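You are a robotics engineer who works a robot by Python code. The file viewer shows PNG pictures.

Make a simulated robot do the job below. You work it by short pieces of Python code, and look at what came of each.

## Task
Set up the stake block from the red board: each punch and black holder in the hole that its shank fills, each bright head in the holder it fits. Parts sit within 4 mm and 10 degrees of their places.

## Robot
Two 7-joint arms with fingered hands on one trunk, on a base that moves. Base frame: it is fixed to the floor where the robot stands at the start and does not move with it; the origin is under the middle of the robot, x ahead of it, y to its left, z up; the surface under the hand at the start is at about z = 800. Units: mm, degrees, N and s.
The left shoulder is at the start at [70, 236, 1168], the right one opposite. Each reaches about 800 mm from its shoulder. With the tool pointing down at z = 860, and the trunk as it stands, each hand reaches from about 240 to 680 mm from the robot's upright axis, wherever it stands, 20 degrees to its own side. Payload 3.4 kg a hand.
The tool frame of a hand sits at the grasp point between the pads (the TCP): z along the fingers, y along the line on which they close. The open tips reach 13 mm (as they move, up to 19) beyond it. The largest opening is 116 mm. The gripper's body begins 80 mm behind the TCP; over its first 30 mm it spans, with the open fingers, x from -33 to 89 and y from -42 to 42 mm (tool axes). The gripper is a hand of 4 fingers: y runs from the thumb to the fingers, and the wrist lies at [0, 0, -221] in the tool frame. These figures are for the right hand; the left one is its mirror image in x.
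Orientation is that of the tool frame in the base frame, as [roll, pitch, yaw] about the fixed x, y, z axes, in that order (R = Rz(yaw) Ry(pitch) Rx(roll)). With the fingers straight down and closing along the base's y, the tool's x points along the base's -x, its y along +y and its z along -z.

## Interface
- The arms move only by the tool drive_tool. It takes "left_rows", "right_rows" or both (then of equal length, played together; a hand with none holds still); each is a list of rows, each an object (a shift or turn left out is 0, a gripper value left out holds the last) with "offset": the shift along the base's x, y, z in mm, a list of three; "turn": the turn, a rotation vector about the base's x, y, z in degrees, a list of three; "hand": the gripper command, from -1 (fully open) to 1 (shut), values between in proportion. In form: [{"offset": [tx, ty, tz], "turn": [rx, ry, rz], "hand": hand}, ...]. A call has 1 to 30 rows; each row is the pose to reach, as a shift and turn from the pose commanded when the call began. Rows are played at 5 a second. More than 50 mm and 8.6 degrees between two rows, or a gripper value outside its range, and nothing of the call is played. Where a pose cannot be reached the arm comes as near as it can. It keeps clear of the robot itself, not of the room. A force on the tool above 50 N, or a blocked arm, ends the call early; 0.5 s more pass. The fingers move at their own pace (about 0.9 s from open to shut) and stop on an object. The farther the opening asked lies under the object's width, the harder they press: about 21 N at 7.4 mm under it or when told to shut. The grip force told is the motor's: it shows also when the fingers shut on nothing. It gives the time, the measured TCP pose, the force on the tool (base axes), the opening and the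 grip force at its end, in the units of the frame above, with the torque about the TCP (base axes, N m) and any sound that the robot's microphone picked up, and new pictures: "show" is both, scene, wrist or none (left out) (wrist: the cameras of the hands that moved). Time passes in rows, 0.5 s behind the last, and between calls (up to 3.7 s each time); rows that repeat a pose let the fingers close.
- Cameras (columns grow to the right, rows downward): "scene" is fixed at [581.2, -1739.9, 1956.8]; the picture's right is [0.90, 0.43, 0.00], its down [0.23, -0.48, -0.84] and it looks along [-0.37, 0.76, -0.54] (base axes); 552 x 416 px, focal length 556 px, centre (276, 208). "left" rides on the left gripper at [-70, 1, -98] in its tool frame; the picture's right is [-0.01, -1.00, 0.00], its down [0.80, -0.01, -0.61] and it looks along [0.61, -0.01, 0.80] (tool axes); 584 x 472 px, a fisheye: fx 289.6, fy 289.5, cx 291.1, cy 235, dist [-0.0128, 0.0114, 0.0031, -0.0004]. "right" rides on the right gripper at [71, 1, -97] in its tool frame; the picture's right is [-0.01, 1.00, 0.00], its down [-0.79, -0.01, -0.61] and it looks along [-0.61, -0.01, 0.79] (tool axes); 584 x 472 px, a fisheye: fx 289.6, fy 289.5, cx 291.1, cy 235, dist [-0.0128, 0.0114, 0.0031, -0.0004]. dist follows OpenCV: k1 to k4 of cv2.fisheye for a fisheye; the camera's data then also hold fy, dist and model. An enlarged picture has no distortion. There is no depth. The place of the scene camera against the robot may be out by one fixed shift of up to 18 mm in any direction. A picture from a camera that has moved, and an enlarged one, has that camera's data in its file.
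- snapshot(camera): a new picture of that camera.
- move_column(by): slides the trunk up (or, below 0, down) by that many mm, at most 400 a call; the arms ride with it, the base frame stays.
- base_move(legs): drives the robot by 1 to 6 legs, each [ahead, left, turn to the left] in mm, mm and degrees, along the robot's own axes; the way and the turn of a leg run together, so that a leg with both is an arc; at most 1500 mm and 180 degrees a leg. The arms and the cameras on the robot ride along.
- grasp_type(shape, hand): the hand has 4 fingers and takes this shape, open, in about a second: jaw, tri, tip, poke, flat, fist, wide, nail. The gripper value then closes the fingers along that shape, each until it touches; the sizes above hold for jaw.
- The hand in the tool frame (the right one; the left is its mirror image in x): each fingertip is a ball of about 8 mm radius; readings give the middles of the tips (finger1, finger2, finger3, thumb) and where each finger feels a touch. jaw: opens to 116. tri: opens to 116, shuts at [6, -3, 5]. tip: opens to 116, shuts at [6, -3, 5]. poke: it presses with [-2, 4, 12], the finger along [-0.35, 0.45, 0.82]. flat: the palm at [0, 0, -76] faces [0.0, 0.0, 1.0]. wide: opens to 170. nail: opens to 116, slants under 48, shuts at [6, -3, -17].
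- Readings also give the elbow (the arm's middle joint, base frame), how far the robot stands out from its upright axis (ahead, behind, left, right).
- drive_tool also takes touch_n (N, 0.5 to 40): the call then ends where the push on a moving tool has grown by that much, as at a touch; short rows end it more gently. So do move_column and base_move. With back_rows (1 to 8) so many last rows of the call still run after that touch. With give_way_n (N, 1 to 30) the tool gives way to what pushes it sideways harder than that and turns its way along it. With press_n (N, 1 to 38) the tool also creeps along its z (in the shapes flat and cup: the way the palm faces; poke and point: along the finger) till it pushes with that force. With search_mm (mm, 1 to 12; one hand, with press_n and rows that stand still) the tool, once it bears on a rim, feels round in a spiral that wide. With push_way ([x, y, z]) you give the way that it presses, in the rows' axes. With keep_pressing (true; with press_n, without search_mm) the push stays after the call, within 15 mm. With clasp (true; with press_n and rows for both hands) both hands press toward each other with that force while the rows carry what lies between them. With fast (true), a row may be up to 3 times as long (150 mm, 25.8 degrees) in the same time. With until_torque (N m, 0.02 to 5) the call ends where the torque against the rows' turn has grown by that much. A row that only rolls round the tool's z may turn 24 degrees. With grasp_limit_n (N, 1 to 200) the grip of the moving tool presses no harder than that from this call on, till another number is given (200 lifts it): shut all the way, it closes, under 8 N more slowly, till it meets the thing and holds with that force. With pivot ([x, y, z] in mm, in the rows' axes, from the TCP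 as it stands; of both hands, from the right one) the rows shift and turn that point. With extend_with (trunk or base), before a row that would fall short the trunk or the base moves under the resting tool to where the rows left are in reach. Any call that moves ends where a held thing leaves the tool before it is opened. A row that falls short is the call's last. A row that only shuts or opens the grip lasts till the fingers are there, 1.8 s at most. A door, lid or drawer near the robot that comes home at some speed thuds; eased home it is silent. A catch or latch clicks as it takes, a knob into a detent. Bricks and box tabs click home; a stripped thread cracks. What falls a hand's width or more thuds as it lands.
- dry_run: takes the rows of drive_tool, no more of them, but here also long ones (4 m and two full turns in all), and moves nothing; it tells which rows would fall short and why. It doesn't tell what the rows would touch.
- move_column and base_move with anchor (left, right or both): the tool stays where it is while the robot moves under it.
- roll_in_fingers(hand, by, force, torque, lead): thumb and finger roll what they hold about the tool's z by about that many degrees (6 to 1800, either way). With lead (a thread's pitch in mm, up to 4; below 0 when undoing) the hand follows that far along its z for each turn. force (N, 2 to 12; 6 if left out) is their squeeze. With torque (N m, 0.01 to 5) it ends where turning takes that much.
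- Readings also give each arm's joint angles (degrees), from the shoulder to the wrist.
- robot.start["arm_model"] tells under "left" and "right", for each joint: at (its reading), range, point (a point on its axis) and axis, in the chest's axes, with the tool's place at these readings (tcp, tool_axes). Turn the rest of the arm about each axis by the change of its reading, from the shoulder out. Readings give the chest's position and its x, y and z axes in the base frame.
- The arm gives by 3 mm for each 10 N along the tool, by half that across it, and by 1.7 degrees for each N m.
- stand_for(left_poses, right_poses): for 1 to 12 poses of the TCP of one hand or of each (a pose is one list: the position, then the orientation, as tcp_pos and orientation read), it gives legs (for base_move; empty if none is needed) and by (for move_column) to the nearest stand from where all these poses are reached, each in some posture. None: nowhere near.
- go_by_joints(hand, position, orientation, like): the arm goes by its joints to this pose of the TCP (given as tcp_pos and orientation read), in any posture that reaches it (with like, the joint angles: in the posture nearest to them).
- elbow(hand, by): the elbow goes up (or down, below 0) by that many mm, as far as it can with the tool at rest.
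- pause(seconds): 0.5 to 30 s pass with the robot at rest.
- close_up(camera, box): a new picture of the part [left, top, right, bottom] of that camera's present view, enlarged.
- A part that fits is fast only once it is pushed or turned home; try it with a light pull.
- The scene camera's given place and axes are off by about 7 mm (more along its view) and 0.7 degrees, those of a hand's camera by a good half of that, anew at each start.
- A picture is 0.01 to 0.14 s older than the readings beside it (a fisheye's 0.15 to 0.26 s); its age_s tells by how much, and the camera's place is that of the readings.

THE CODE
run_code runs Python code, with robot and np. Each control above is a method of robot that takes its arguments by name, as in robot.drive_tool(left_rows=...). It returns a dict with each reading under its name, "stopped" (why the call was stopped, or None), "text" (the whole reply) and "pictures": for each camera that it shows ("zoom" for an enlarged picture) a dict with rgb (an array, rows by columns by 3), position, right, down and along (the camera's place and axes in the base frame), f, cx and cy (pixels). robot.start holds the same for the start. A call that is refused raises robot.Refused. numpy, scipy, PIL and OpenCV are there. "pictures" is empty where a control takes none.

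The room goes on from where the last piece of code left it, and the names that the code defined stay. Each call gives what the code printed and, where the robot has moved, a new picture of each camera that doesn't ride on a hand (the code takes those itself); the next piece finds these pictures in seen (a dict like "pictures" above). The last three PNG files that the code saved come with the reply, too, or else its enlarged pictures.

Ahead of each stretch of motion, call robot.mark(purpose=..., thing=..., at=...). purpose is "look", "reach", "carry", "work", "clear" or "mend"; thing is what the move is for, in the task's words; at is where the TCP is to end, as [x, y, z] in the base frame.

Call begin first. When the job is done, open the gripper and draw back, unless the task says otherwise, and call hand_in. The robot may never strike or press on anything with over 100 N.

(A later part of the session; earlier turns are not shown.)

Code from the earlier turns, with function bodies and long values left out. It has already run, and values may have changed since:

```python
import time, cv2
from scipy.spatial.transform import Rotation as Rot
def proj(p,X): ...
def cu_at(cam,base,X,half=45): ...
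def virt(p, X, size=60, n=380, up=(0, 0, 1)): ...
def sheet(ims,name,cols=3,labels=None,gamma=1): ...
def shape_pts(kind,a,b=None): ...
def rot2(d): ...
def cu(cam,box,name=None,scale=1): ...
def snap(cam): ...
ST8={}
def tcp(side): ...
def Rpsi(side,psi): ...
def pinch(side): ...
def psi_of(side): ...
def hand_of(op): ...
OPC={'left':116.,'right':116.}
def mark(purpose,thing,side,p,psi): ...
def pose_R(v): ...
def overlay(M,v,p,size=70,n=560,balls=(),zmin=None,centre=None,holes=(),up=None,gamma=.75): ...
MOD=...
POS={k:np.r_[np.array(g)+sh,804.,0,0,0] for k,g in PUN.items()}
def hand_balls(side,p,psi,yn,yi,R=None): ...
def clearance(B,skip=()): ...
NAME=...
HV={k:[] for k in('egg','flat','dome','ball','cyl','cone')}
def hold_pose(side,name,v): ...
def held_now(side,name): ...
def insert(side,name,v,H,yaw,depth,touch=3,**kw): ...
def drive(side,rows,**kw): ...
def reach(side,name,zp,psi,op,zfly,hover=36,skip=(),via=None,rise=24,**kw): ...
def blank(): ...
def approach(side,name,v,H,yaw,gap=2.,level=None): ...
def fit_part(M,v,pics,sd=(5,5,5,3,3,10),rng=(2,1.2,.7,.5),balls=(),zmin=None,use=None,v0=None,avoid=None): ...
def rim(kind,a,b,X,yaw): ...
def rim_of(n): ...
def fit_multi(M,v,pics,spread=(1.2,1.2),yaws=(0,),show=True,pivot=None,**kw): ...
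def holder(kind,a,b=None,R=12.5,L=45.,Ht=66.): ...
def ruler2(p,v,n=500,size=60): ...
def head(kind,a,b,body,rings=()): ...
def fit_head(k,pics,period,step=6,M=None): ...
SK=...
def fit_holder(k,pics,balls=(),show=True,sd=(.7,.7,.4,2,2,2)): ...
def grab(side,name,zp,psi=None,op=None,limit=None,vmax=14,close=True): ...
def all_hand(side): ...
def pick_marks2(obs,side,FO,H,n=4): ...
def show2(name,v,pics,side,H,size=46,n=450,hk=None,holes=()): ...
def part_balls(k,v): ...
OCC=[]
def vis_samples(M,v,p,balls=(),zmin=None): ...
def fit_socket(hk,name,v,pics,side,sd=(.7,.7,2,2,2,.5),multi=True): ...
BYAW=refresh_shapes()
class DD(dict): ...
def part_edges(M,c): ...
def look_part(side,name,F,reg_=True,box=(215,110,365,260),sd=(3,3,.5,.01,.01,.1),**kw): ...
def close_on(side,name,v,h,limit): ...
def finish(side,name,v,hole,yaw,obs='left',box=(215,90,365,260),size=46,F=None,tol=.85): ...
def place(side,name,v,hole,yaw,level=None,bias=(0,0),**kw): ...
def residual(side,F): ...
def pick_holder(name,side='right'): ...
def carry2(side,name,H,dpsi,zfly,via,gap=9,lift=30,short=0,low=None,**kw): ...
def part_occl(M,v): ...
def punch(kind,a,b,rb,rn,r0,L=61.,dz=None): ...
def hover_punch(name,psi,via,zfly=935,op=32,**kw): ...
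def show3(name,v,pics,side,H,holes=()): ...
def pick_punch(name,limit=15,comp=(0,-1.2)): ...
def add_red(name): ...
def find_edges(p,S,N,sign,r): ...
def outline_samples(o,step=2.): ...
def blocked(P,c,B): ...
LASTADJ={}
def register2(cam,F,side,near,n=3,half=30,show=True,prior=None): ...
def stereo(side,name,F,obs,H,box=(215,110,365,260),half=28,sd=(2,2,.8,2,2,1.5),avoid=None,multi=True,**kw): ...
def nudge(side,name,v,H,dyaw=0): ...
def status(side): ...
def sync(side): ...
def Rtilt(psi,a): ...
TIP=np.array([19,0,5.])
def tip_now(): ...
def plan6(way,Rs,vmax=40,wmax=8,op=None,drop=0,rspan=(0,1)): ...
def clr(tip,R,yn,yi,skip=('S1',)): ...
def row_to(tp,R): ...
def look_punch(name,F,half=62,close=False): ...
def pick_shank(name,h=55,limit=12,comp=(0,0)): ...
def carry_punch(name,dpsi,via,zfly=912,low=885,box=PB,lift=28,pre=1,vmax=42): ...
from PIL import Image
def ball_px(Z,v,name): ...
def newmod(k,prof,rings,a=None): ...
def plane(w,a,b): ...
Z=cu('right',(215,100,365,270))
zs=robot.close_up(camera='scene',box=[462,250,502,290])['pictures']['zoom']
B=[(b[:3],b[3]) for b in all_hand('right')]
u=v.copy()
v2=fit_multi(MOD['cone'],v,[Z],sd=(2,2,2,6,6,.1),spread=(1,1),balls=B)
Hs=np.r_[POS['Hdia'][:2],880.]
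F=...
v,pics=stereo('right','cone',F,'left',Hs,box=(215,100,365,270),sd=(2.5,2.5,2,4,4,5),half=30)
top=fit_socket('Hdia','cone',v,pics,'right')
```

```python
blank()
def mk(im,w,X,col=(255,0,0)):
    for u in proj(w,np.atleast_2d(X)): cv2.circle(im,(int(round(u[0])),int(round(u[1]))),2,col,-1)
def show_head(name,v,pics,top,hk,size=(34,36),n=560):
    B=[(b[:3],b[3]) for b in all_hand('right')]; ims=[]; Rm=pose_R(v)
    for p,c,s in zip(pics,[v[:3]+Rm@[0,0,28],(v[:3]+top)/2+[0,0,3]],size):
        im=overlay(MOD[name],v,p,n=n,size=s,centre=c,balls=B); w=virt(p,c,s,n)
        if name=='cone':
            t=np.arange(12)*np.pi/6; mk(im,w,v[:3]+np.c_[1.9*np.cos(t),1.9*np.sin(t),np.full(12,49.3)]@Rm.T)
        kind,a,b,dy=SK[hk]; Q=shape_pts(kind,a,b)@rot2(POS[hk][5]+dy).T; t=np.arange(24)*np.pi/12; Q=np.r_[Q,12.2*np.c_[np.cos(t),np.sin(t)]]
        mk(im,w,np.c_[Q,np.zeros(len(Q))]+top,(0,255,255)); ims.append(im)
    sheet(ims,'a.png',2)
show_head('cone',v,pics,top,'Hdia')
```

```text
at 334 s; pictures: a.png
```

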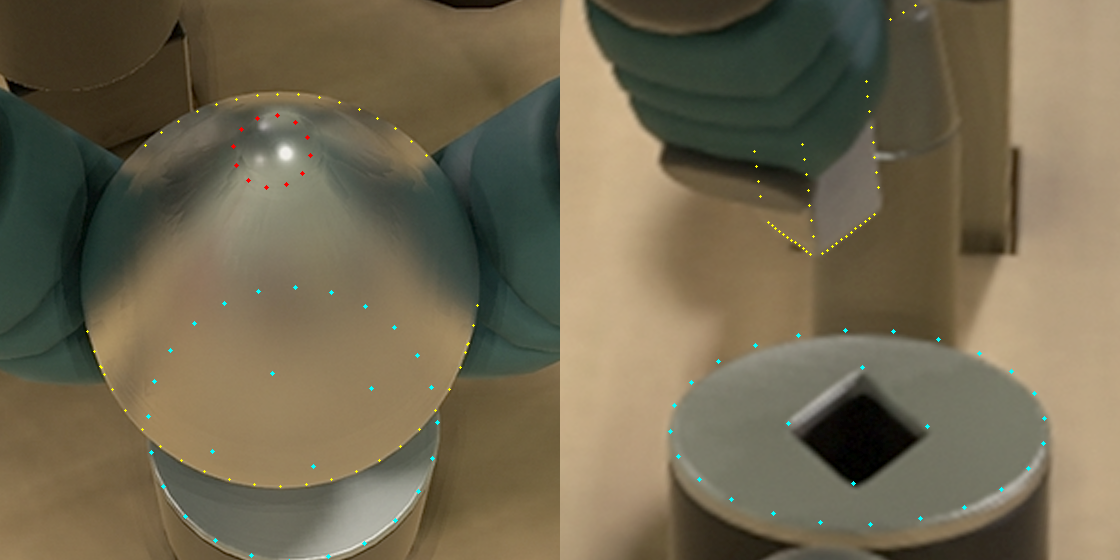

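```python
blank()
top=np.array([394.7,273.5,880.3]); POS['cone']=v
F=approach('right','cone',v,top,POS['Hdia'][5],gap=2.4,level=True)
v,pics=stereo('right','cone',F,'left',top,box=(215,100,365,270),sd=(.8,.8,.6,1,1,2),half=24,multi=False)
top=fit_socket('Hdia','cone',v,pics,'right',multi=False); print('err',v[:3]-top)
show_head('cone',v,pics,top,'Hdia')
```

```text
r t 335.1 pinch [391.1 277.  905. ] psi -27.4 F [0.3, 0.5, -0.4] grip 12.9 q [  95    4 -105   89  -89   81   43] y [14.2, -13.3]
right on ['edge', 'edge', 'edge', 'edge'] adj [ 1.34  0.12 -0.97 -0.14  0.01 -0.02] inliers 1.00 sd [0.6  0.26 0.2 ]
left on ['rO1', 'rT3', 'edge', 'edge', 'edge'] adj [ 0.65  0.88 -0.12  0.11 -0.04  0.08] inliers 0.84 sd [0.36 0.16 0.31]
0.69 {'0ring': '9/20', '0sil': '24/24', '1foot': '23/24', '1ring': '11/18', '1side': '6/13', '1sil': '9/20'}
carried [394.13 273.53 882.84   0.2    0.01  83.95] 
fitted  [394.03 273.63 882.59  -0.12  -0.02  84.57] 
err [-0.67  0.13  2.29]
{'0ring': '35/42', '0sil': '16/26', '1ring': '37/64', '1sil': '21/28'}
Hdia top [394.54 273.53 880.88]
err [-0.5  0.1  1.7]
at 335 s; pictures: scene, a.png
```

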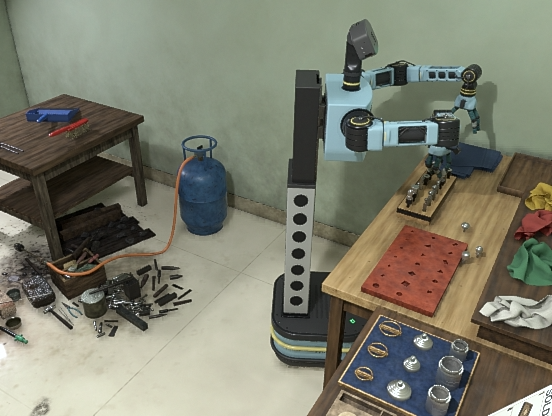

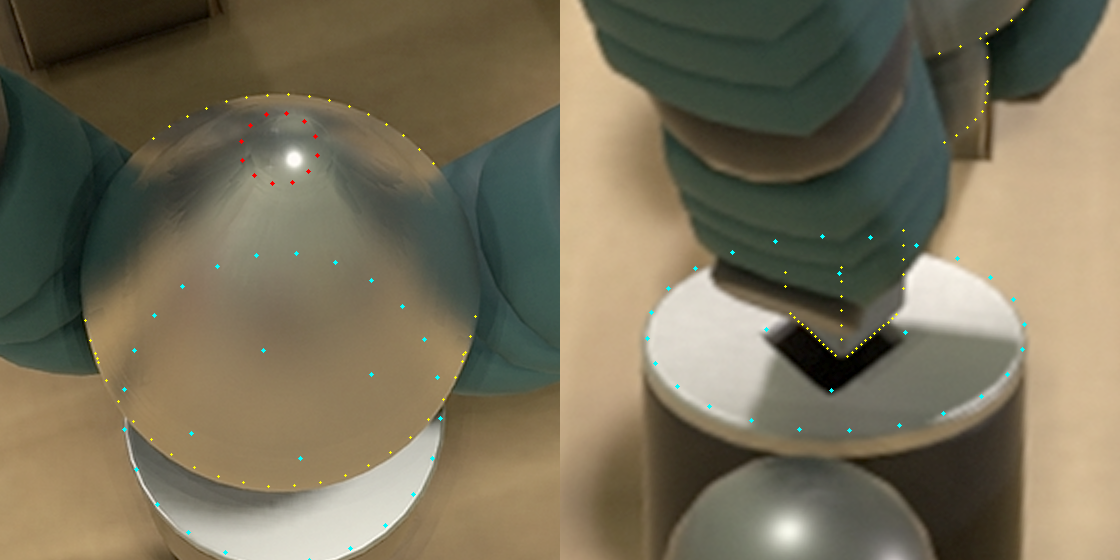

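```python
blank()
top=np.array([394.65,273.6,880.4])
F,d=insert('right','cone',v,top,v[5],7.5,level=False,touch=2.5)
v,pics=stereo('right','cone',F,'left',top,box=(215,100,365,270),sd=(.8,.8,1,1,1,.5),half=26,multi=False)
show_head('cone',v,pics,top,'Hdia',size=(34,44))
p=pinch('right'); P,R=tcp('right')
for yy in (14,20,23,26):
    c=clearance(hand_balls('right',p,0,yy,yy,R),('cone',)); print(yy,sorted([(round(c[k],1),k) for k in c])[:3])
```

```text
clear [(0.5, 'Hdia', 9)]
STOP: stopped in row 10 (right hand): the force on the tool changed by as much as was asked; the
r t 337.8 pinch [392.7 276.5 891.9] psi -27.4 F [0.3, 1.0, 0.7] grip 12.7 q [  94    4 -106   88  -90   80   43] y [14.2, -12.9]
rows 10 foot [396.1 274.4 868.5  -0.2  -0.   84.6] depth 11.9
right on ['edge', 'edge'] adj [ 0.47  0.37  0.45 -0.    0.01  0.  ] inliers 1.00 sd [1.27 0.49 1.56]
left on ['rO1', 'rT3', 'edge', 'edge', 'edge'] adj [ 0.57  0.66  0.03  0.1  -0.06  0.05] inliers 0.84 sd [0.36 0.16 0.3 ]
0.73 {'0ring': '19/20', '0sil': '24/24', '1ring': '5/16', '1side': '1/2', '1sil': '10/19'}
carried [395.4  274.22 868.33  -0.21  -0.03  84.6 ] 
fitted  [395.2  273.88 868.7    1.01   0.02  84.61] 
err [  0.55   0.28 -11.7 ]
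14 [(1.2, 'Hsq'), (1.4, 'Hdia'), (5.7, 'O2')]
20 [(-2.1, 'Hsq'), (2.0, 'Hdia'), (3.1, 'O2')]
23 [(-2.5, 'Hsq'), (2.1, 'O2'), (4.3, 'Hdia')]
26 [(-2.4, 'Hsq'), (0.8, 'O2'), (6.9, 'Hdia')]
at 338 s; pictures: scene, a.png
```

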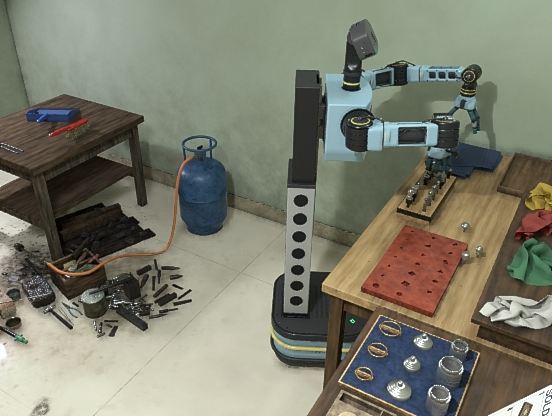

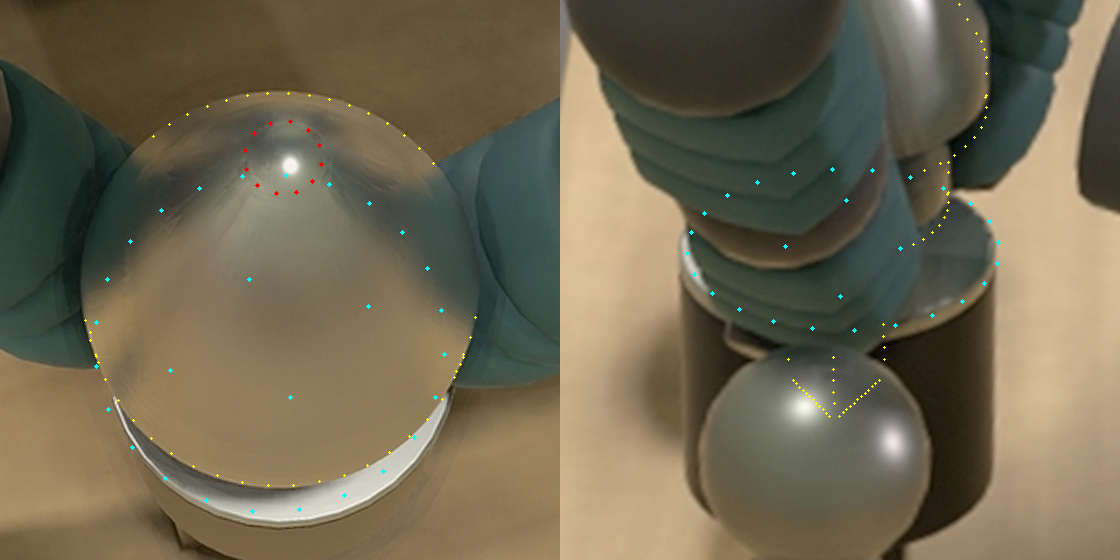

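```python
blank()
def release_rows(steps,dpsi=0):
    P0,R0=tcp('right'); g=P0+R0@TIP; tilt=Rot.from_matrix(Rpsi('right',psi_of('right'))@R0.T).as_rotvec(); rows=[]
    for k,dz,op,kp in steps:
        r=Rot.from_euler('z',dpsi*kp,degrees=True)*Rot.from_rotvec(tilt*k); p=g+[0,0,dz]+r.as_matrix()@(P0-g)
        rows.append(dict(offset=[float(x) for x in p-P0],turn=[float(x) for x in np.degrees(r.as_rotvec())],hand=hand_of(op)))
    return rows
def fine_check(rows,skip,op0):
    P0,R0=tcp('right'); prev=(np.zeros(3),np.zeros(3),op0)
    for w in rows:
        cur=(np.array(w['offset']),np.array(w['turn']),58*(1-w['hand']))
        for k in (.5,1):
            off,tr,op=[a*(1-k)+b*k for a,b in zip(prev,cur)]; R=Rot.from_rotvec(np.radians(tr)).as_matrix()@R0; P=P0+off
            c=clearance(hand_balls('right',P+R@[19,0,0],0,op/2+8,op/2+8,R),skip); print(round(op/2+8,1),sorted([(round(c[k],1),k) for k in c])[:3])
        prev=cur
print(OPC)
rows=release_rows([(.3,0,17,0),(.8,.7,23,.5),(1,2,29,1),(1,2,29,1)],dpsi=6)
fine_check(rows,('cone',),11)
```

```text
{'left': 116, 'right': 0.0}
15.0 [(1.3, 'Hsq'), (1.7, 'Hdia'), (5.9, 'O2')]
16.5 [(-0.6, 'Hsq'), (-0.3, 'Hdia'), (5.2, 'O2')]
18.0 [(0.0, 'Hsq'), (0.6, 'Hdia'), (4.9, 'O2')]
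19.5 [(1.1, 'Hsq'), (1.7, 'Hdia'), (4.6, 'O2')]
21.0 [(2.3, 'Hsq'), (3.1, 'Hdia'), (4.1, 'O2')]
22.5 [(3.4, 'O2'), (3.7, 'Hsq'), (4.6, 'Hdia')]
22.5 [(3.4, 'O2'), (3.7, 'Hsq'), (4.6, 'Hdia')]
22.5 [(3.4, 'O2'), (3.7, 'Hsq'), (4.6, 'Hdia')]
at 338 s; pictures: a.png
```

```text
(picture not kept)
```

```python
blank()
mark('clear',NAME['cone'],'right',pinch('right')+[0,0,3],psi_of('right'))
rows=release_rows([(.35,.6,18,0),(.85,1.5,24,.5),(1,3,29,1)],dpsi=6)
r=drive('right',rows); F=sync('right'); status('right')
POS['cone']=np.r_[top[:2],864.4,0,0,84.]; hold_pose('right','cone',POS['cone'])
v,pics=stereo('right','cone',F,'left',top,box=(215,100,365,270),sd=(.8,.8,2,1,1,.1),half=28)
show_head('cone',v,pics,top,'Hdia',size=(40,50))
```

```text
r t 339.0 pinch [392.3 276.9 894.9] psi -21.4 F [-0.3, -1.2, -0.2] grip 0.1 q [  92   10 -103   90  -88   77   33] y [25.5, -24.3]
right on ['edge', 'edge', 'edge'] adj [ 2.32 -0.25 -1.01 -0.   -0.12  0.27] inliers 1.00 sd [0.55 0.39 0.17]
left on ['rO1', 'rT3', 'edge', 'edge', 'edge'] adj [ 0.92  1.15  0.23  0.1  -0.08  0.05] inliers 0.83 sd [0.36 0.16 0.3 ]
0.81 [394.96 273.08 865.1    0.52  -0.03  83.72]
0.56 [394.89 270.94 863.82   0.14  -0.14  83.72]
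{'0ring': '21/22', '0sil': '60/60', '1ring': '16/22', '1side': '3/6', '1sil': '9/25'}
carried [394.55 271.21 865.04   0.03   0.06  83.72] 
fitted  [394.96 273.08 865.1    0.52  -0.03  83.72] 
err [  0.31  -0.52 -15.3 ]
at 339 s; pictures: scene, a.png
```

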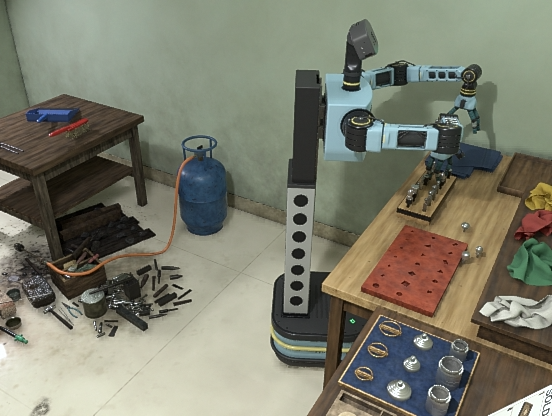

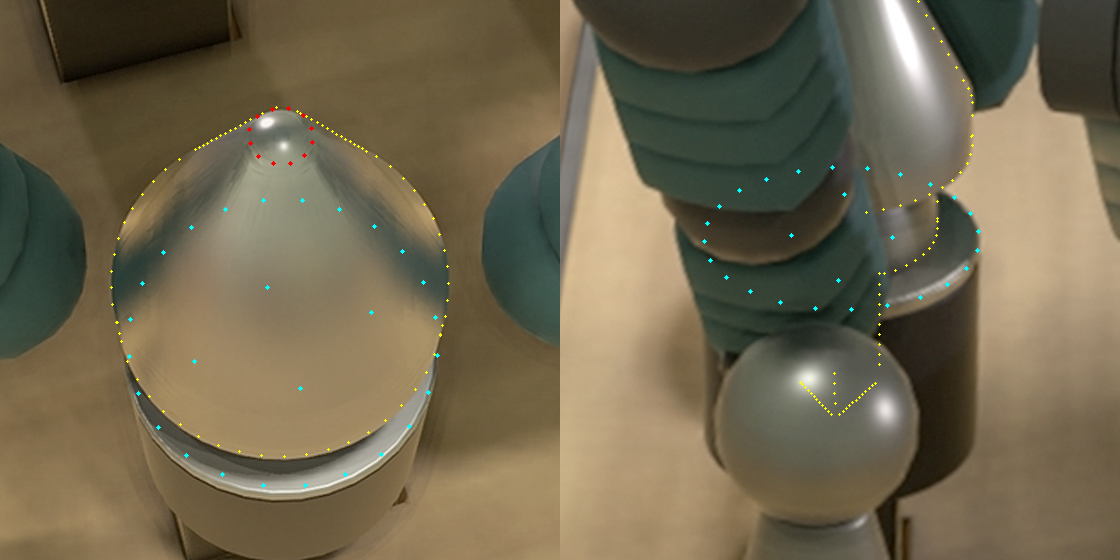

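```python
blank()
POS['cone']=np.r_[394.7,273.4,864.6,0,0,84.]
zp=798.1+27.8+5
reach('right','dome',zp,-4,44,935,hover=30,via=None,vmax=45,rise=30,dry=True)
F=reach('right','dome',zp,-4,44,935,hover=30,via=None,vmax=45,rise=30,minclear=1)
register2('right',F,'right',POS['dome'],n=4)
p=cu_at('right',F,POS['dome'][:3]+[0,0,24],46); HV['dome'].append(p); B=[(b[:3],b[3]) for b in all_hand('right')]
v=fit_multi(MOD['dome'],POS['dome'],[p],sd=(2,2,.6,.01,.01,.1),spread=(1,1),balls=B)
sheet([overlay(MOD['dome'],v,p,size=50,n=460,balls=B)],'a.png',1)
```

```text
14 rows; clear [(2.6, 'cone', 0), (21.8, 'S3', 3), (22.3, 'dome', 12), (41.7, 'O3', 4)]
14 rows; clear [(2.6, 'cone', 0), (21.8, 'S3', 3), (22.3, 'dome', 12), (41.7, 'O3', 4)]
r t 342.8 pinch [525.9  70.9 859.8] psi -4.0 F [-0.2, -0.4, -0.5] grip 0.0 q [  91   49 -108  102  -93   73  -11] y [29.5, -28.5]
right on ['rR2', 'rR1', 'rT3', 'rT1', 'edge', 'edge'] adj [ 2.7   0.02 -1.18 -0.03 -0.02 -0.04] inliers 0.93 sd [0.19 0.25 0.15]
0.93 [524.84  68.78 797.64  -0.    -0.     5.53]
{'0ring': '21/22', '0sil': '43/47'}
at 343 s; pictures: scene, a.png
```

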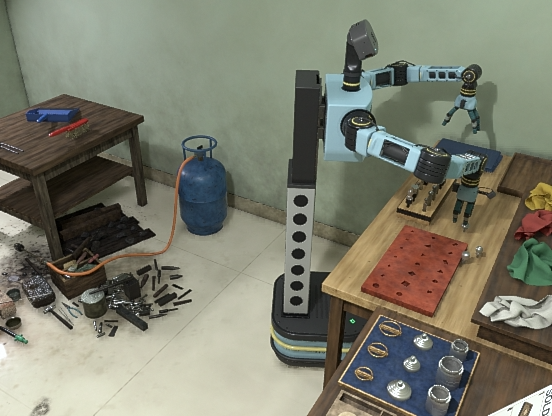

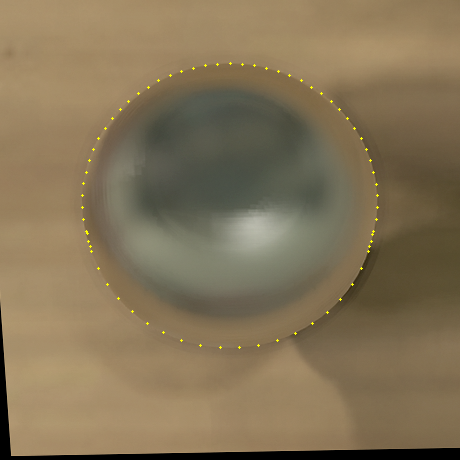

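```python
blank()
POS['dome'][:3]=[525.0,68.8,798]
F=grab('right','dome',798+28.6+5,close=False,limit=None)
register2('right',F,'right',POS['dome'],n=4)
v,Z,B=look_part('right','dome',F,reg_=False,box=(205,95,375,270),sd=(2,2,1,.01,.01,.1)); print(v,ST8['right_fingertips'])
sheet([overlay(MOD['dome'],v,Z,size=56,n=460,balls=B)],'a.png',1)
```

```text
clear [(20.6, 'table', 3)]
r t 344.0 pinch [525.2  70.8 831.6] psi -3.6 F [-0.2, -1.0, 0.8] grip 0.0 q [  88   48 -109  100  -95   70  -12] y [29.5, -28.5]
[]
right on ['rR2', 'rT3', 'rT1', 'rhS', 'edge'] adj [ 1.01  1.76 -1.24 -0.06 -0.16 -0.09] inliers 0.97 sd [0.25 0.15 0.18]
0.92 [525.05  68.88 798.12  -0.    -0.     5.53]
{'0ring': '22/22', '0sil': '47/53'}
axis - pinch (tool axes) [ 0.69  1.23 -0.01] height of tips over foot 30.5
[525.1  68.9 798.1  -0.   -0.    5.5] [[18.9, 29.5, 4.8], [-18.9, 30.5, 4.6], [-19.5, -29.4, 5.3], [18.1, -28.5, 4.9]]
at 344 s; pictures: scene, a.png
```

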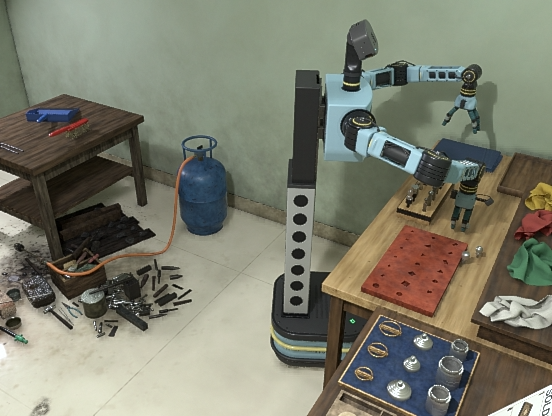

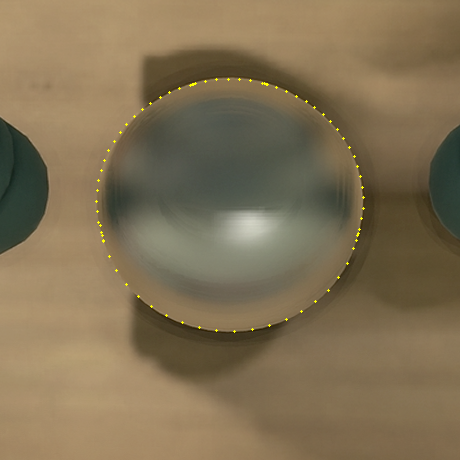

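```python
blank(); POS['dome']=v
c=v[:3]+[0,0,27.2+5]; d=[float(x) for x in c-pinch('right')]; print(d)
r=drive('right',[dict(offset=d,hand=hand_of(37))]*2); F=sync('right'); status('right')
register2('right',F,'right',POS['dome'],n=4)
v,Z,B=look_part('right','dome',F,reg_=False,box=(205,95,375,270),sd=(2,2,1,.01,.01,.1)); print(v,ST8['right_fingertips'])
sheet([overlay(MOD['dome'],v,Z,size=56,n=460,balls=B)],'a.png',1)
```

```text
[0.6115121870961957, -1.275264175105633, -3.341499898047914]
r t 344.8 pinch [525.4  69.8 827.5] psi -3.7 F [-0.2, -0.1, -0.2] grip 0.1 q [  87   48 -109   99  -95   70  -12] y [26.2, -25.3]
right on ['rR2', 'rT3', 'rT1'] adj [ 1.01  1.17 -0.68  0.   -0.05  0.01] inliers 0.89 sd [0.35 0.32 0.44]
0.95 [525.    68.74 797.9   -0.    -0.     5.53]
{'0ring': '22/22', '0sil': '47/51'}
axis - pinch (tool axes) [ 0.22  0.12 -0.  ] height of tips over foot 25.8
[525.   68.7 797.9  -0.   -0.    5.5] [[19.3, 26.2, 3.2], [-18.7, 26.2, 4.1], [-18.7, -26.2, 3.4], [17.6, -25.3, 4.1]]
at 345 s; pictures: scene, a.png
```

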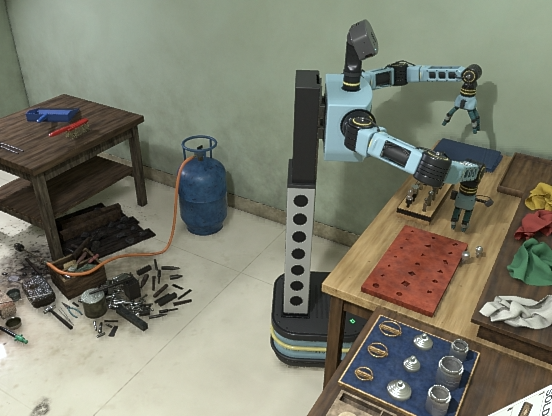

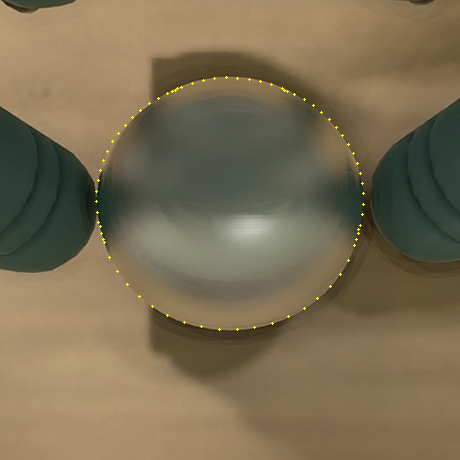

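```python
blank(); POS['dome']=v
r=drive('right',[dict(offset=[0,0,.8],hand=1.0)]*7,grasp_limit_n=10); F=sync('right'); status('right'); print(ST8['right_fingertips'],ST8['right_touch'])
register2('right',F,'right',POS['dome'],n=4)
v,Z,B=look_part('right','dome',F,reg_=False,box=(205,95,375,270),sd=(1,1,1.5,1.5,1.5,.1)); print(v)
sheet([overlay(MOD['dome'],v,Z,size=56,n=460,balls=B)],'a.png',1)
```

```text
r t 346.9 pinch [525.4  69.8 827.5] psi -3.7 F [0.2, -0.8, -0.1] grip 9.5 q [  87   48 -109   99  -95   70  -12] y [16.5, -18.9]
[[19.3, 16.5, 2.9], [-18.8, 6.1, 3.4], [-18.7, -6.2, 3.2], [17.8, -18.9, 4.3]] [[18.9, 12.1, 0.8], None, None, [18.0, -13.6, 2.0]]
right on ['rR2', 'rT3', 'rT1'] adj [ 0.92  0.94 -0.51 -0.   -0.07  0.  ] inliers 0.86 sd [0.36 0.32 0.45]
0.84 [525.07  69.19 799.37   0.67   0.71   5.53]
{'0ring': '17/18', '0sil': '26/33'}
axis - pinch (tool axes) [ 0.41 -0.52  0.  ] height of tips over foot 24.1
[525.1  69.2 799.4   0.7   0.7   5.5]
at 347 s; pictures: scene, a.png
```

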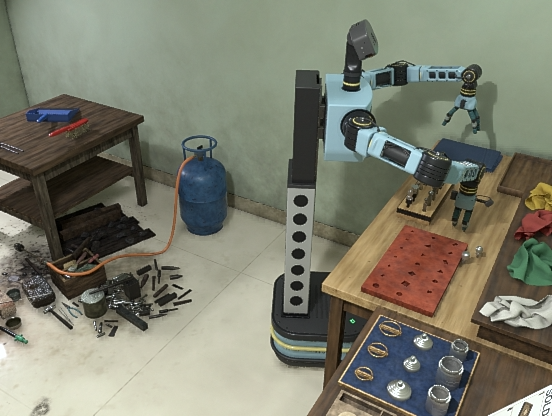

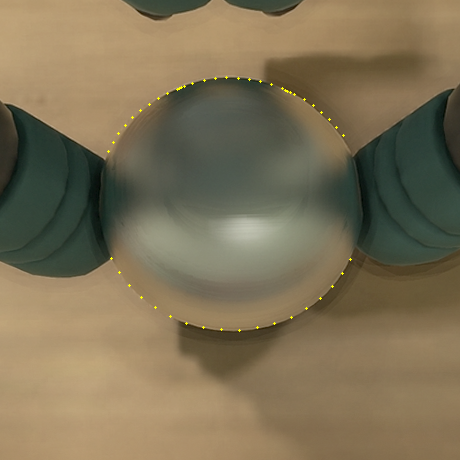

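```python
blank(); POS['dome']=v; hold_pose('right','dome',v)
Hs=np.r_[POS['Hsq'][:2],880.]
carry2('right','dome',Hs,-11.6,916,[[470,135,900],[400,212,918]],gap=10,lift=30,low=912,vmax=38,turn_span=(.1,.9),dry=True)
F=carry2('right','dome',Hs,-11.6,916,[[470,135,900],[400,212,918]],gap=10,lift=30,low=912,vmax=38,turn_span=(.1,.9),minclear=4)
print(ST8['right_fingertips'],ST8.get('right_touch'))
v,pics=stereo('right','dome',F,'left',Hs,box=(205,95,375,270),sd=(2.5,2.5,3,4,4,5),half=30)
top=fit_socket('Hsq','dome',v,pics,'right'); print('err',v[:3]-top)
show_head('dome',v,pics,top,'Hsq',size=(44,64))
```

```text
17 rows; clear [(10.0, 'held-Hsq', 15), (18.7, 'held-O1', 8), (20.2, 'table', 0), (24.5, 'S1', 15)]
17 rows; clear [(10.0, 'held-Hsq', 15), (18.7, 'held-O1', 8), (20.2, 'table', 0), (24.5, 'S1', 15)]
r t 351.5 pinch [331.6 279.9 919. ] psi -15.4 F [0.2, 0.6, -1.6] grip 9.8 q [  95    7 -101   99  -87   79   38] y [16.5, -18.9]
[[19.3, 16.5, 2.9], [-18.8, 6.1, 3.4], [-18.7, -6.2, 3.2], [17.8, -18.9, 4.3]] [[19.2, 12.5, 0.6], None, None, [17.3, -14.4, 0.7]]
right on ['edge', 'edge', 'edge'] adj [ 0.81 -0.42 -1.74  0.02 -0.    0.03] inliers 1.00 sd [0.59 0.36 0.43]
left on ['rO1', 'rT3', 'edge', 'edge', 'edge', 'edge'] adj [ 0.73  0.74 -0.11  0.11 -0.06  0.05] inliers 0.85 sd [0.26 0.18 0.3 ]
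0.67 [331.53 277.2  894.1    4.86   2.3  -10.23]
0.67 [331.51 277.28 894.09   4.93   2.13  -8.5 ]
{'0ring': '18/19', '0sil': '27/33', '1foot': '12/26', '1ring': '10/20', '1side': '1/6', '1sil': '15/19'}
carried [333.16 278.82 890.97   0.44   0.74  -6.22] 
fitted  [331.53 277.2  894.1    4.86   2.3  -10.23] 
err [-1.23 -2.55 14.1 ]
0.72 [332.52 279.42 813.56   0.57   0.08  83.93]
0.70 [332.71 279.99 814.61   0.61  -0.57  83.93]
{'0ring': '45/46', '0sil': '23/26', '1ring': '26/57', '1sil': '19/28'}
Hsq top [333.18 279.52 879.56]
err [-1.6 -2.3 14.5]
at 352 s; pictures: scene, a.png
```

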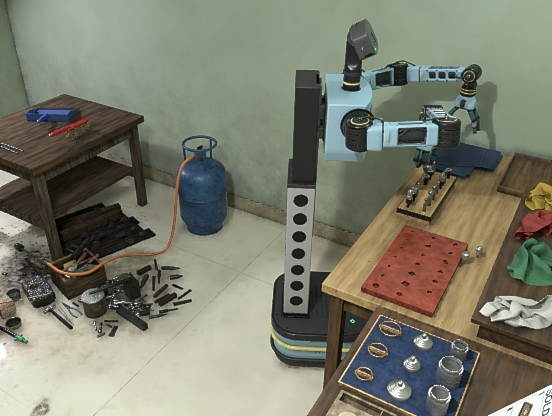

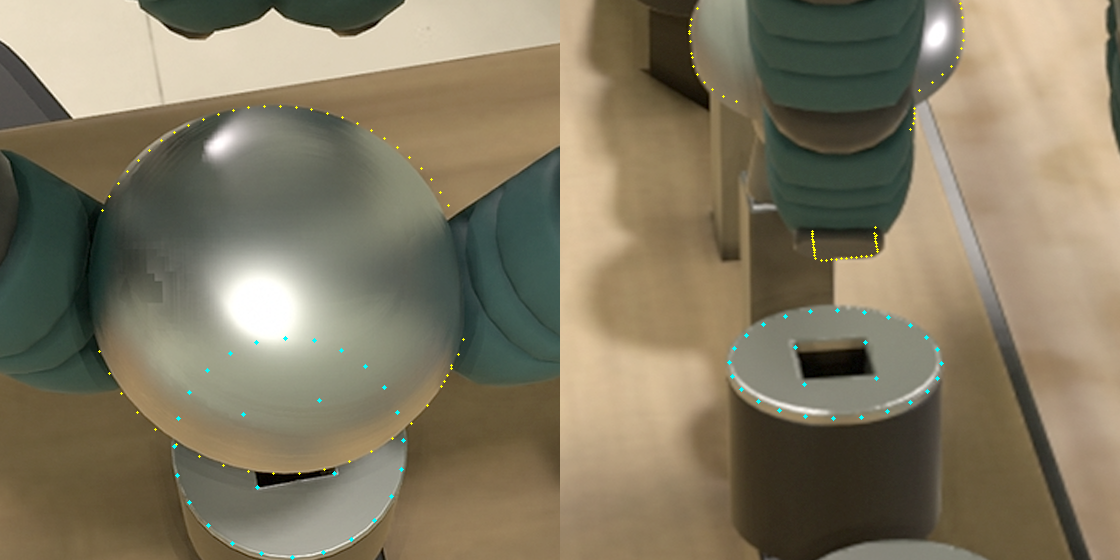

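```python
blank()
FO=snap('left'); register2('left',FO,'right',Hs,half=24,prior=LASTADJ['left'])
p1=cu_at('left',FO,np.array([332.8,279,896.]),16)
w=virt(p1,np.array([332.8,279,896.]),44,700); im1=(255*(w['rgb']/255.)**.75).astype(np.uint8)
try:
    FS=snap('scene'); p2=cu_at('scene',FS,np.array([332.8,279,896.]),14); w2=virt(p2,np.array([332.8,279,896.]),70,700); im2=(255*(w2['rgb']/255.)**.75).astype(np.uint8)
except Exception as e: print(e); im2=im1
sheet([im1,im2],'a.png',2)
```

```text
left on ['rO1', 'rT3', 'edge', 'edge', 'edge', 'edge'] adj [ 0.7   0.74 -0.11  0.11 -0.05  0.05] inliers 0.85 sd [0.26 0.18 0.3 ]
at 352 s; pictures: a.png
```

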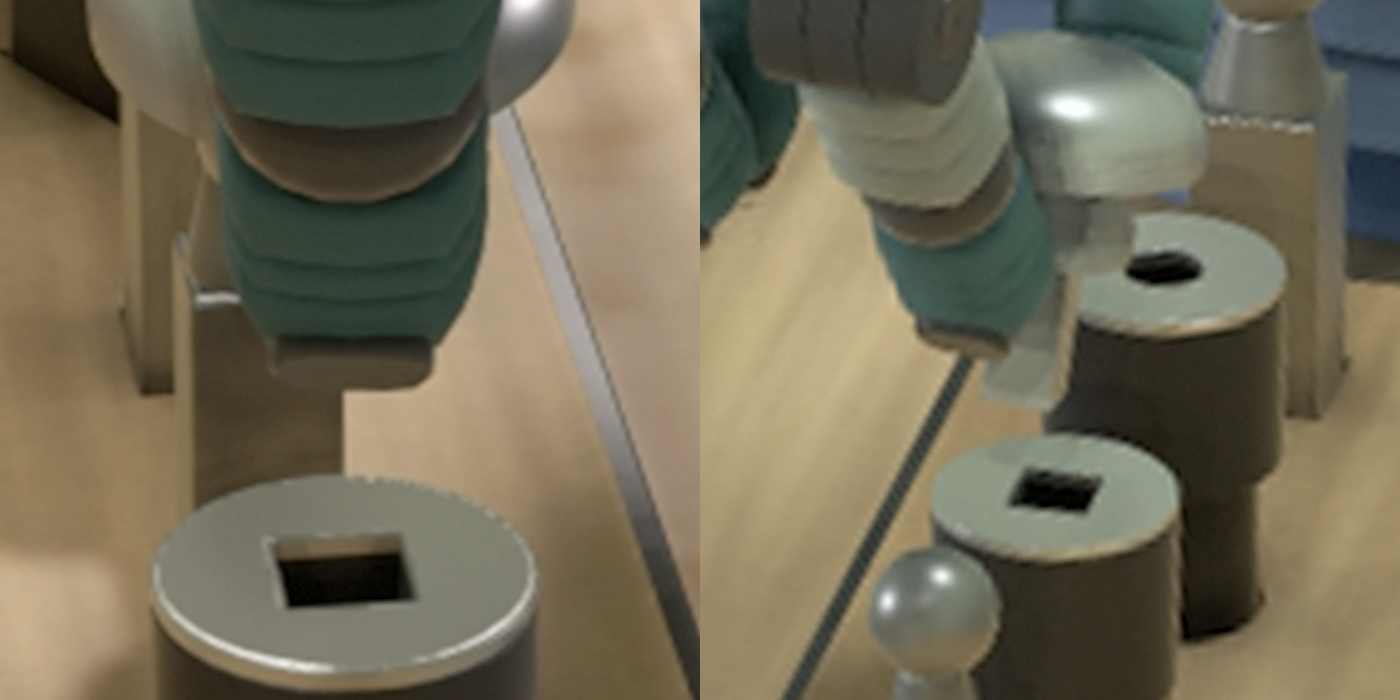

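```python
blank()
g=w['rgb'].astype(float)[330:520,300:520]; g=(g-g[70:150,60:200].mean((0,1)))*7+128
e=cv2.resize(np.clip(g,0,255).astype(np.uint8),(660,570),interpolation=cv2.INTER_CUBIC)
print(p2.keys(), p2['f'], p2['rgb'].shape)
def dots(im,w,top,hk):
    kind,a,b,dy=SK[hk]; Q=shape_pts(kind,a,b)@rot2(POS[hk][5]+dy).T; t=np.arange(24)*np.pi/12; Q=np.r_[Q,12.2*np.c_[np.cos(t),np.sin(t)]]; mk(im,w,np.c_[Q,np.zeros(len(Q))]+top,(0,255,255))
im2b=im2.copy(); dots(im2b,w2,top,'Hsq'); dots(im2b,w2,np.r_[POS['Hround'][:2],880],'Hround')
E=np.zeros_like(im2b); E[:570,:660]=e
sheet([E,im2b],'a.png',2)
```

```text
dict_keys(['position', 'right', 'down', 'along', 'f', 'cx', 'cy', 'age_s', 'rgb', 'cam', 'pos0', 'R0', 'vid']) 8253.8 (416, 552, 3)
at 352 s; pictures: a.png
```

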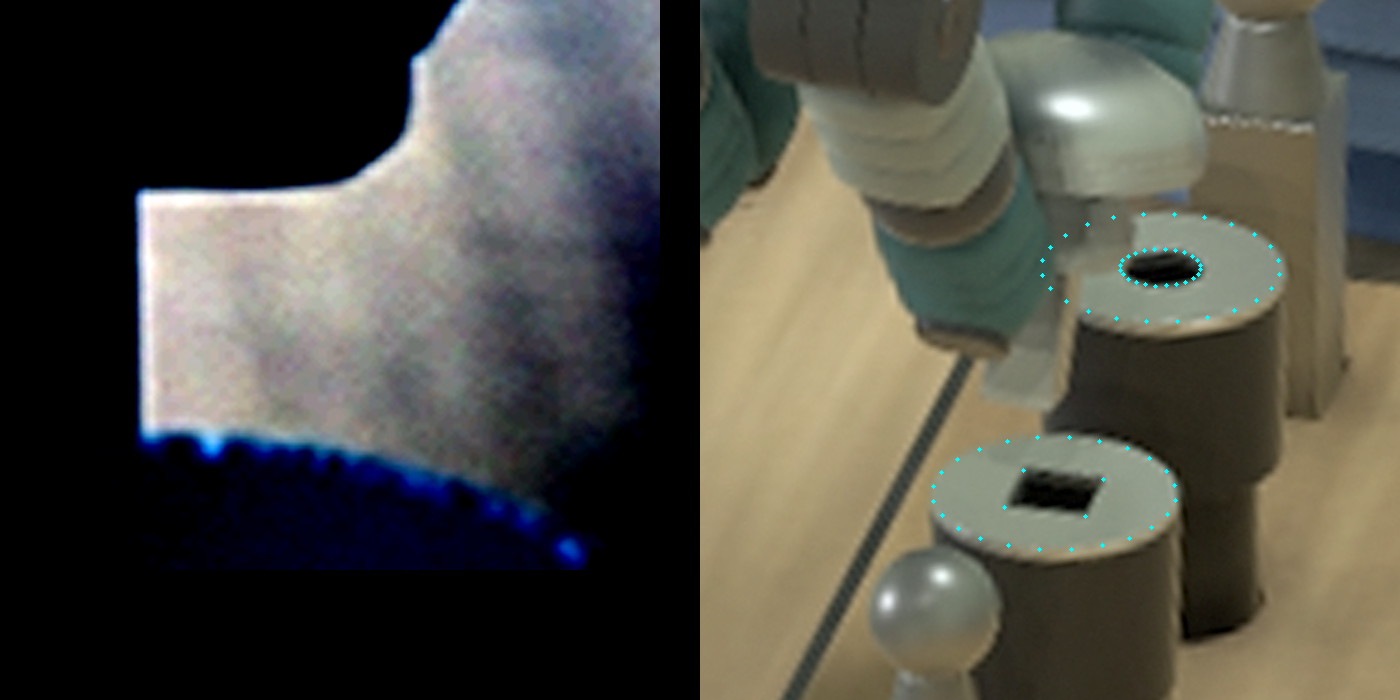

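```python
blank()
def nail_balls():
    P,R=tcp('right'); out=[]
    for t in ST8['right_fingertips']:
        for dx in(-3.5,0,3.5):
            for dy in (0,3.5): out.append((P+R@[t[0]+dx,t[1]+np.sign(t[1])*(dy-2),t[2]+7.5],3.))
    return out
def balls_now(): return [(b[:3],b[3]) for b in all_hand('right')]+nail_balls()
def three(name,v,pics,ps,sd,show=True,multi=True,top=None,hk=None,yaws=(0,)):
    B=balls_now(); P3=list(pics)+[ps]
    OCC[:]=[part_occl(MOD[k],w) for k,w in POS.items() if k!=name and 20<np.linalg.norm(w[:2]-v[:2])<170]
    try:
        if multi: u=fit_multi(MOD[name],v,P3,sd=sd,balls=B,spread=(1,1),yaws=yaws)
        else: u,_,info=fit_part(MOD[name],v,P3,sd=sd,balls=B,rng=(.8,.5,.4)); print(u,info)
        ims=[]
        for p,s,h in zip(P3,(44,56,56),(28,10,10)):
            c=u[:3]+pose_R(u)@[0,0,h]; im=overlay(MOD[name],u,p,n=520,size=s,centre=c,balls=B)
            if hk: dots(im,virt(p,c,s,520),top,hk)
            ims.append(im)
    finally: OCC[:]=[]
    sheet(ims,'a.png',3); return u
u0=np.array([330.2,276,893.,7,3,-6])
u=three('dome',u0,pics,p2,(2,2,2,4,4,5),top=top,hk='Hsq',yaws=(-4,4)); print(u,u[:3]-top)
```

```text
0.68 [330.96 273.14 893.72   5.62  10.9   -7.64]
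0.62 [329.91 275.3  893.5    7.75   6.5    2.87]
{'0ring': '17/17', '0sil': '21/39', '1ring': '7/19', '1sil': '10/20', '2foot': '20/23', '2ring': '12/24', '2side': '26/29', '2sil': '26/32'}
[331.  273.1 893.7   5.6  10.9  -7.6] [-2.2 -6.4 14.2]
at 352 s; pictures: a.png
```

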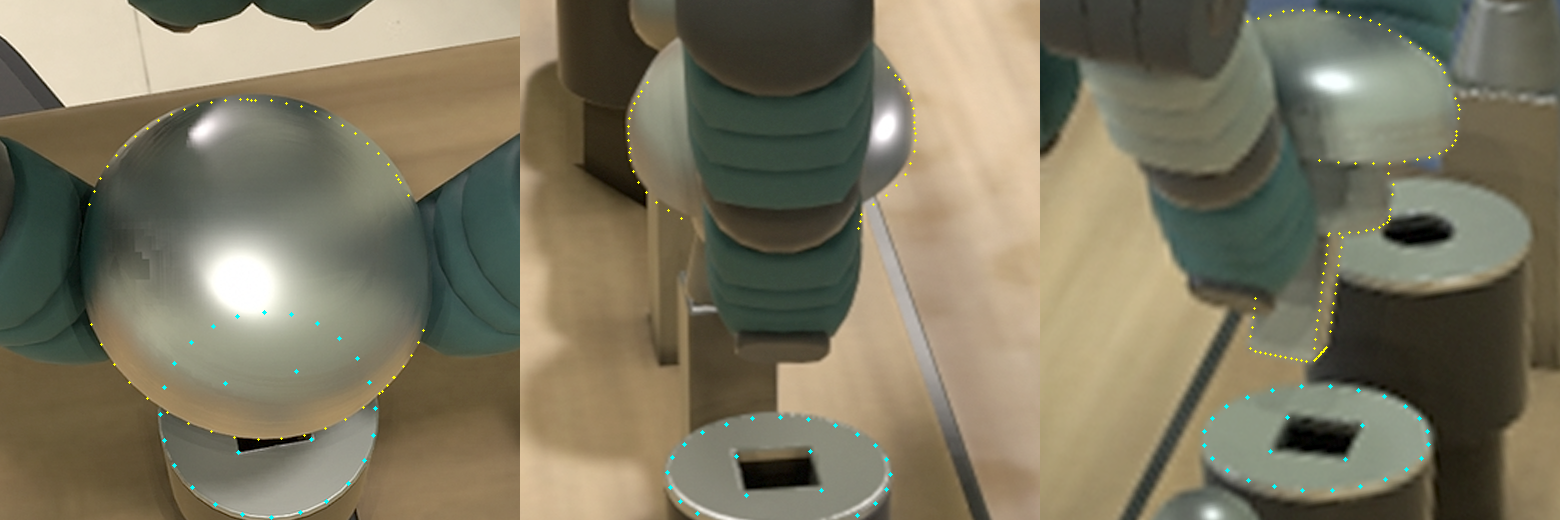

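```python
blank()
B=balls_now()
for nm,P3 in [('hand',[pics[0]]),('hand+scene',[pics[0],p2]),('hand+obs',[pics[0],p1]),('scene',[p2])]:
    print(nm); uu=fit_multi(MOD['dome'],u,P3,sd=(3,3,3,6,6,5),balls=B,spread=(1.3,1.3)); print('   rim centre',uu[:3]+pose_R(uu)@[0,0,27])
print(tip_now(),ST8['right_fingertips'])
uu=fit_multi(MOD['dome'],u,[pics[0],p2],sd=(3,3,3,6,6,5),balls=B,spread=(1.3,1.3),show=False)
sheet([overlay(MOD['dome'],uu,pics[0],n=640,size=40,centre=uu[:3]+pose_R(uu)@[0,0,28],balls=B),overlay(MOD['dome'],uu,p2,n=640,size=50,balls=B)],'a.png',2)
```

```text
hand
0.98 [330.86 273.96 894.59   6.25   9.24  -7.64]
{'0ring': '17/17', '0sil': '42/43'}
   rim centre [333.8 278.3 921.1]
hand+scene
0.77 [330.93 273.23 893.64   5.6   10.89  -7.53]
{'0ring': '17/17', '0sil': '21/39', '1foot': '22/23', '1ring': '14/24', '1side': '26/29', '1sil': '26/32'}
   rim centre [333.6 278.3 920. ]
hand+obs
0.98 [330.97 273.28 894.66   6.07  10.72  -7.91]
0.97 [330.88 273.46 894.62   6.25  10.35  -7.66]
{'0ring': '17/17', '0sil': '41/42', '1ring': '15/16', '1sil': '19/19'}
   rim centre [333.8 278.3 921. ]
scene
0.81 [331.12 271.57 894.48   5.64  10.99  -7.42]
{'0foot': '22/23', '0ring': '14/24', '0side': '26/29', '0sil': '26/32'}
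   rim centre [333.8 276.7 920.9]
[332.8 278.7 915.1] [[19.3, 16.5, 2.9], [-18.8, 6.1, 3.4], [-18.7, -6.2, 3.2], [17.8, -18.9, 4.3]]
at 352 s; pictures: a.png
```

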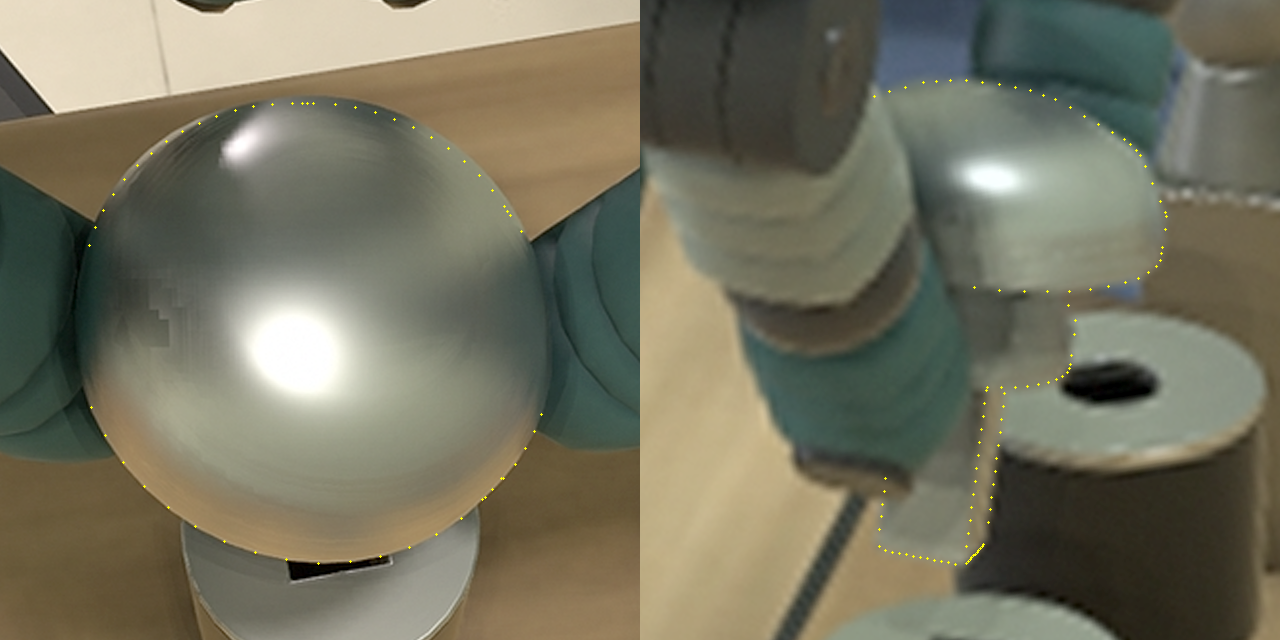

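```python
blank()
v=np.array([330.95,273.3,894.6,5.9,10.7,-7.4]); POS['dome']=v; hold_pose('right','dome',v); top=np.array([333.15,279.6,880.2])
P0,R0=tcp('right'); dR=Rot.from_matrix(Rot.from_euler('z',BYAW-90,degrees=True).as_matrix()@pose_R(v).T).as_matrix()
for dz in (6,0,-6,-9,-12):
    P=top+[0,0,dz]+dR@(P0-v[:3]); R=dR@R0
    for yn,yi in((18,6),(26,26)):
        c=clearance(hand_balls('right',P+R@[19,0,0],0,yn,yi,R),('dome',)); print(dz,yn,sorted([(round(c[k],1),k) for k in c])[:3],end='   ')
    print()
rows=[dict(offset=[float(x) for x in top+[0,0,-9]+dR@(P0-v[:3])-P0],turn=[float(x) for x in np.degrees(Rot.from_matrix(dR).as_rotvec())])]
print(robot.dry_run(right_rows=rows)['text'])
```

```text
6 18 [(16.6, 'Hsq'), (17.0, 'S1'), (28.8, 'Hround')]   6 26 [(11.7, 'S1'), (17.6, 'Hsq'), (26.9, 'Hround')]   
0 18 [(10.7, 'Hsq'), (11.8, 'S1'), (23.8, 'Hround')]   0 26 [(7.5, 'S1'), (12.4, 'Hsq'), (21.4, 'Hround')]   
-6 18 [(4.9, 'Hsq'), (7.0, 'S1'), (19.2, 'Hround')]   -6 26 [(2.9, 'S1'), (7.8, 'Hsq'), (16.0, 'Hround')]   
-9 18 [(2.1, 'Hsq'), (4.5, 'S1'), (17.1, 'Hround')]   -9 26 [(0.9, 'S1'), (5.9, 'Hsq'), (13.4, 'Hround')]   
-12 18 [(-0.5, 'Hsq'), (2.1, 'S1'), (15.2, 'Hround')]   -12 26 [(-1.3, 'S1'), (4.4, 'Hsq'), (11.0, 'Hround')]   
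every row is in reach
right fingertips at the last pose, as now bent (base frame): [[328.0, 265.0, 891.0], [294.0, 285.0, 890.0], [296.0, 296.0, 894.0], [335.0, 300.0, 897.0]]
at 352 s; pictures: scene, a.png
```

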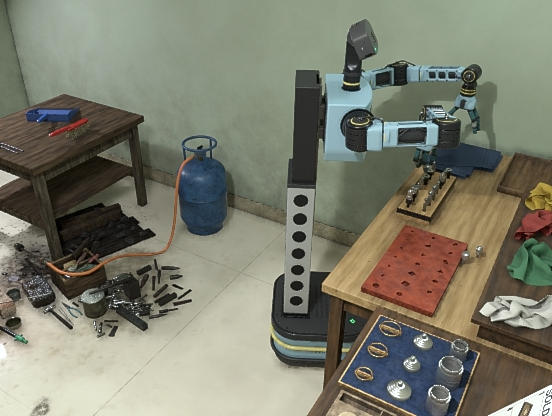

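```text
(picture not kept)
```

```python
blank()
def approach2(name,v,H,yaw,gap,steps=((.25,.03),(.55,.1),(.85,.2),(1,.4),(1,.7),(1,.92),(1,1),(1,1))):
    side='right'; hold_pose(side,name,v); P0,R0=tcp(side); foot=np.array(v[:3]); dR=Rot.from_matrix(Rot.from_euler('z',yaw,degrees=True).as_matrix()@pose_R(v).T); rows=[]; dz=H[2]+gap-foot[2]
    for k,kz in steps:
        r=Rot.from_rotvec(dR.as_rotvec()*k); f=np.r_[foot[:2]+k*(np.array(H[:2])-foot[:2]),foot[2]+kz*dz]; p=f+r.as_matrix()@(P0-foot)
        rows.append(dict(offset=[float(x) for x in p-P0],turn=[float(x) for x in np.degrees(r.as_rotvec())]))
    r=drive(side,rows); F=sync(side); status(side); return F
def look3(name,F,top,hk,sd=(1,1,1,2,2,3),multi=True):
    side='right'; POS[name]=held_now(side,name); register2(side,F,side,top); Z=cu(side,(205,95,375,270)); v0=held_now(side,name); POS[name]=v0
    FO=snap('left'); register2('left',FO,side,top,half=24,prior=LASTADJ['left']); po=cu_at('left',FO,v0[:3]+[0,0,10],22)
    FS=snap('scene'); ps=cu_at('scene',FS,v0[:3]+[0,0,8],12); ps['position']=np.array(ps['position'])+[0,0,.7]
    t=fit_socket(hk,name,v0,[Z,po],side,multi=False)
    u=three(name,v0,[Z,po],ps,sd,top=t,hk=hk,multi=multi)
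    with np.printoptions(precision=2): print('carried',v0,'\nfitted ',u,'\nerr',u[:3]-t)
    return u,t,[Z,po,ps]
F=approach2('dome',v,top,BYAW-90,4.)
print(ST8['right_fingertips'],ST8.get('right_touch'))
v,t,P3=look3('dome',F,top,'Hsq')
```

```text
r t 353.5 pinch [332.3 282.7 909.6] psi -14.4 F [-0.4, 0.1, -0.1] grip 9.8 q [  96   12 -104  110 -100   70   47] y [18.0, -19.6]
[[18.6, 18.0, 4.1], [-18.8, 6.1, 3.4], [-18.7, -6.2, 3.2], [18.0, -19.6, 3.4]] [[18.5, 12.4, -0.5], None, None, [18.3, -14.1, 1.0]]
right on ['edge', 'edge', 'edge'] adj [ 2.21  1.   -0.91 -0.01  0.01  0.08] inliers 1.00 sd [0.61 0.36 0.52]
left on ['rO1', 'rT3', 'edge', 'edge', 'edge', 'edge'] adj [ 0.76  0.94 -0.01  0.11 -0.06  0.05] inliers 0.85 sd [0.26 0.18 0.3 ]
{'0ring': '36/44', '0sil': '18/22', '1ring': '29/64', '1sil': '18/28'}
Hsq top [333.2  279.73 879.76]
0.65 [332.99 279.71 884.37  -0.05  -1.14  -5.4 ]
0.65 [333.01 279.7  884.37  -0.06  -1.1   -4.73]
{'0ring': '4/18', '0sil': '18/44', '1foot': '20/23', '1ring': '16/22', '1side': '7/10', '1sil': '19/23', '2foot': '15/23', '2ring': '14/27', '2side': '14/21', '2sil': '37/40'}
carried [332.25 279.67 884.34  -0.04   0.2   -6.07] 
fitted  [332.99 279.71 884.37  -0.05  -1.14  -5.4 ] 
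err [-0.21 -0.02  4.61]
at 353 s; pictures: scene, a.png
```

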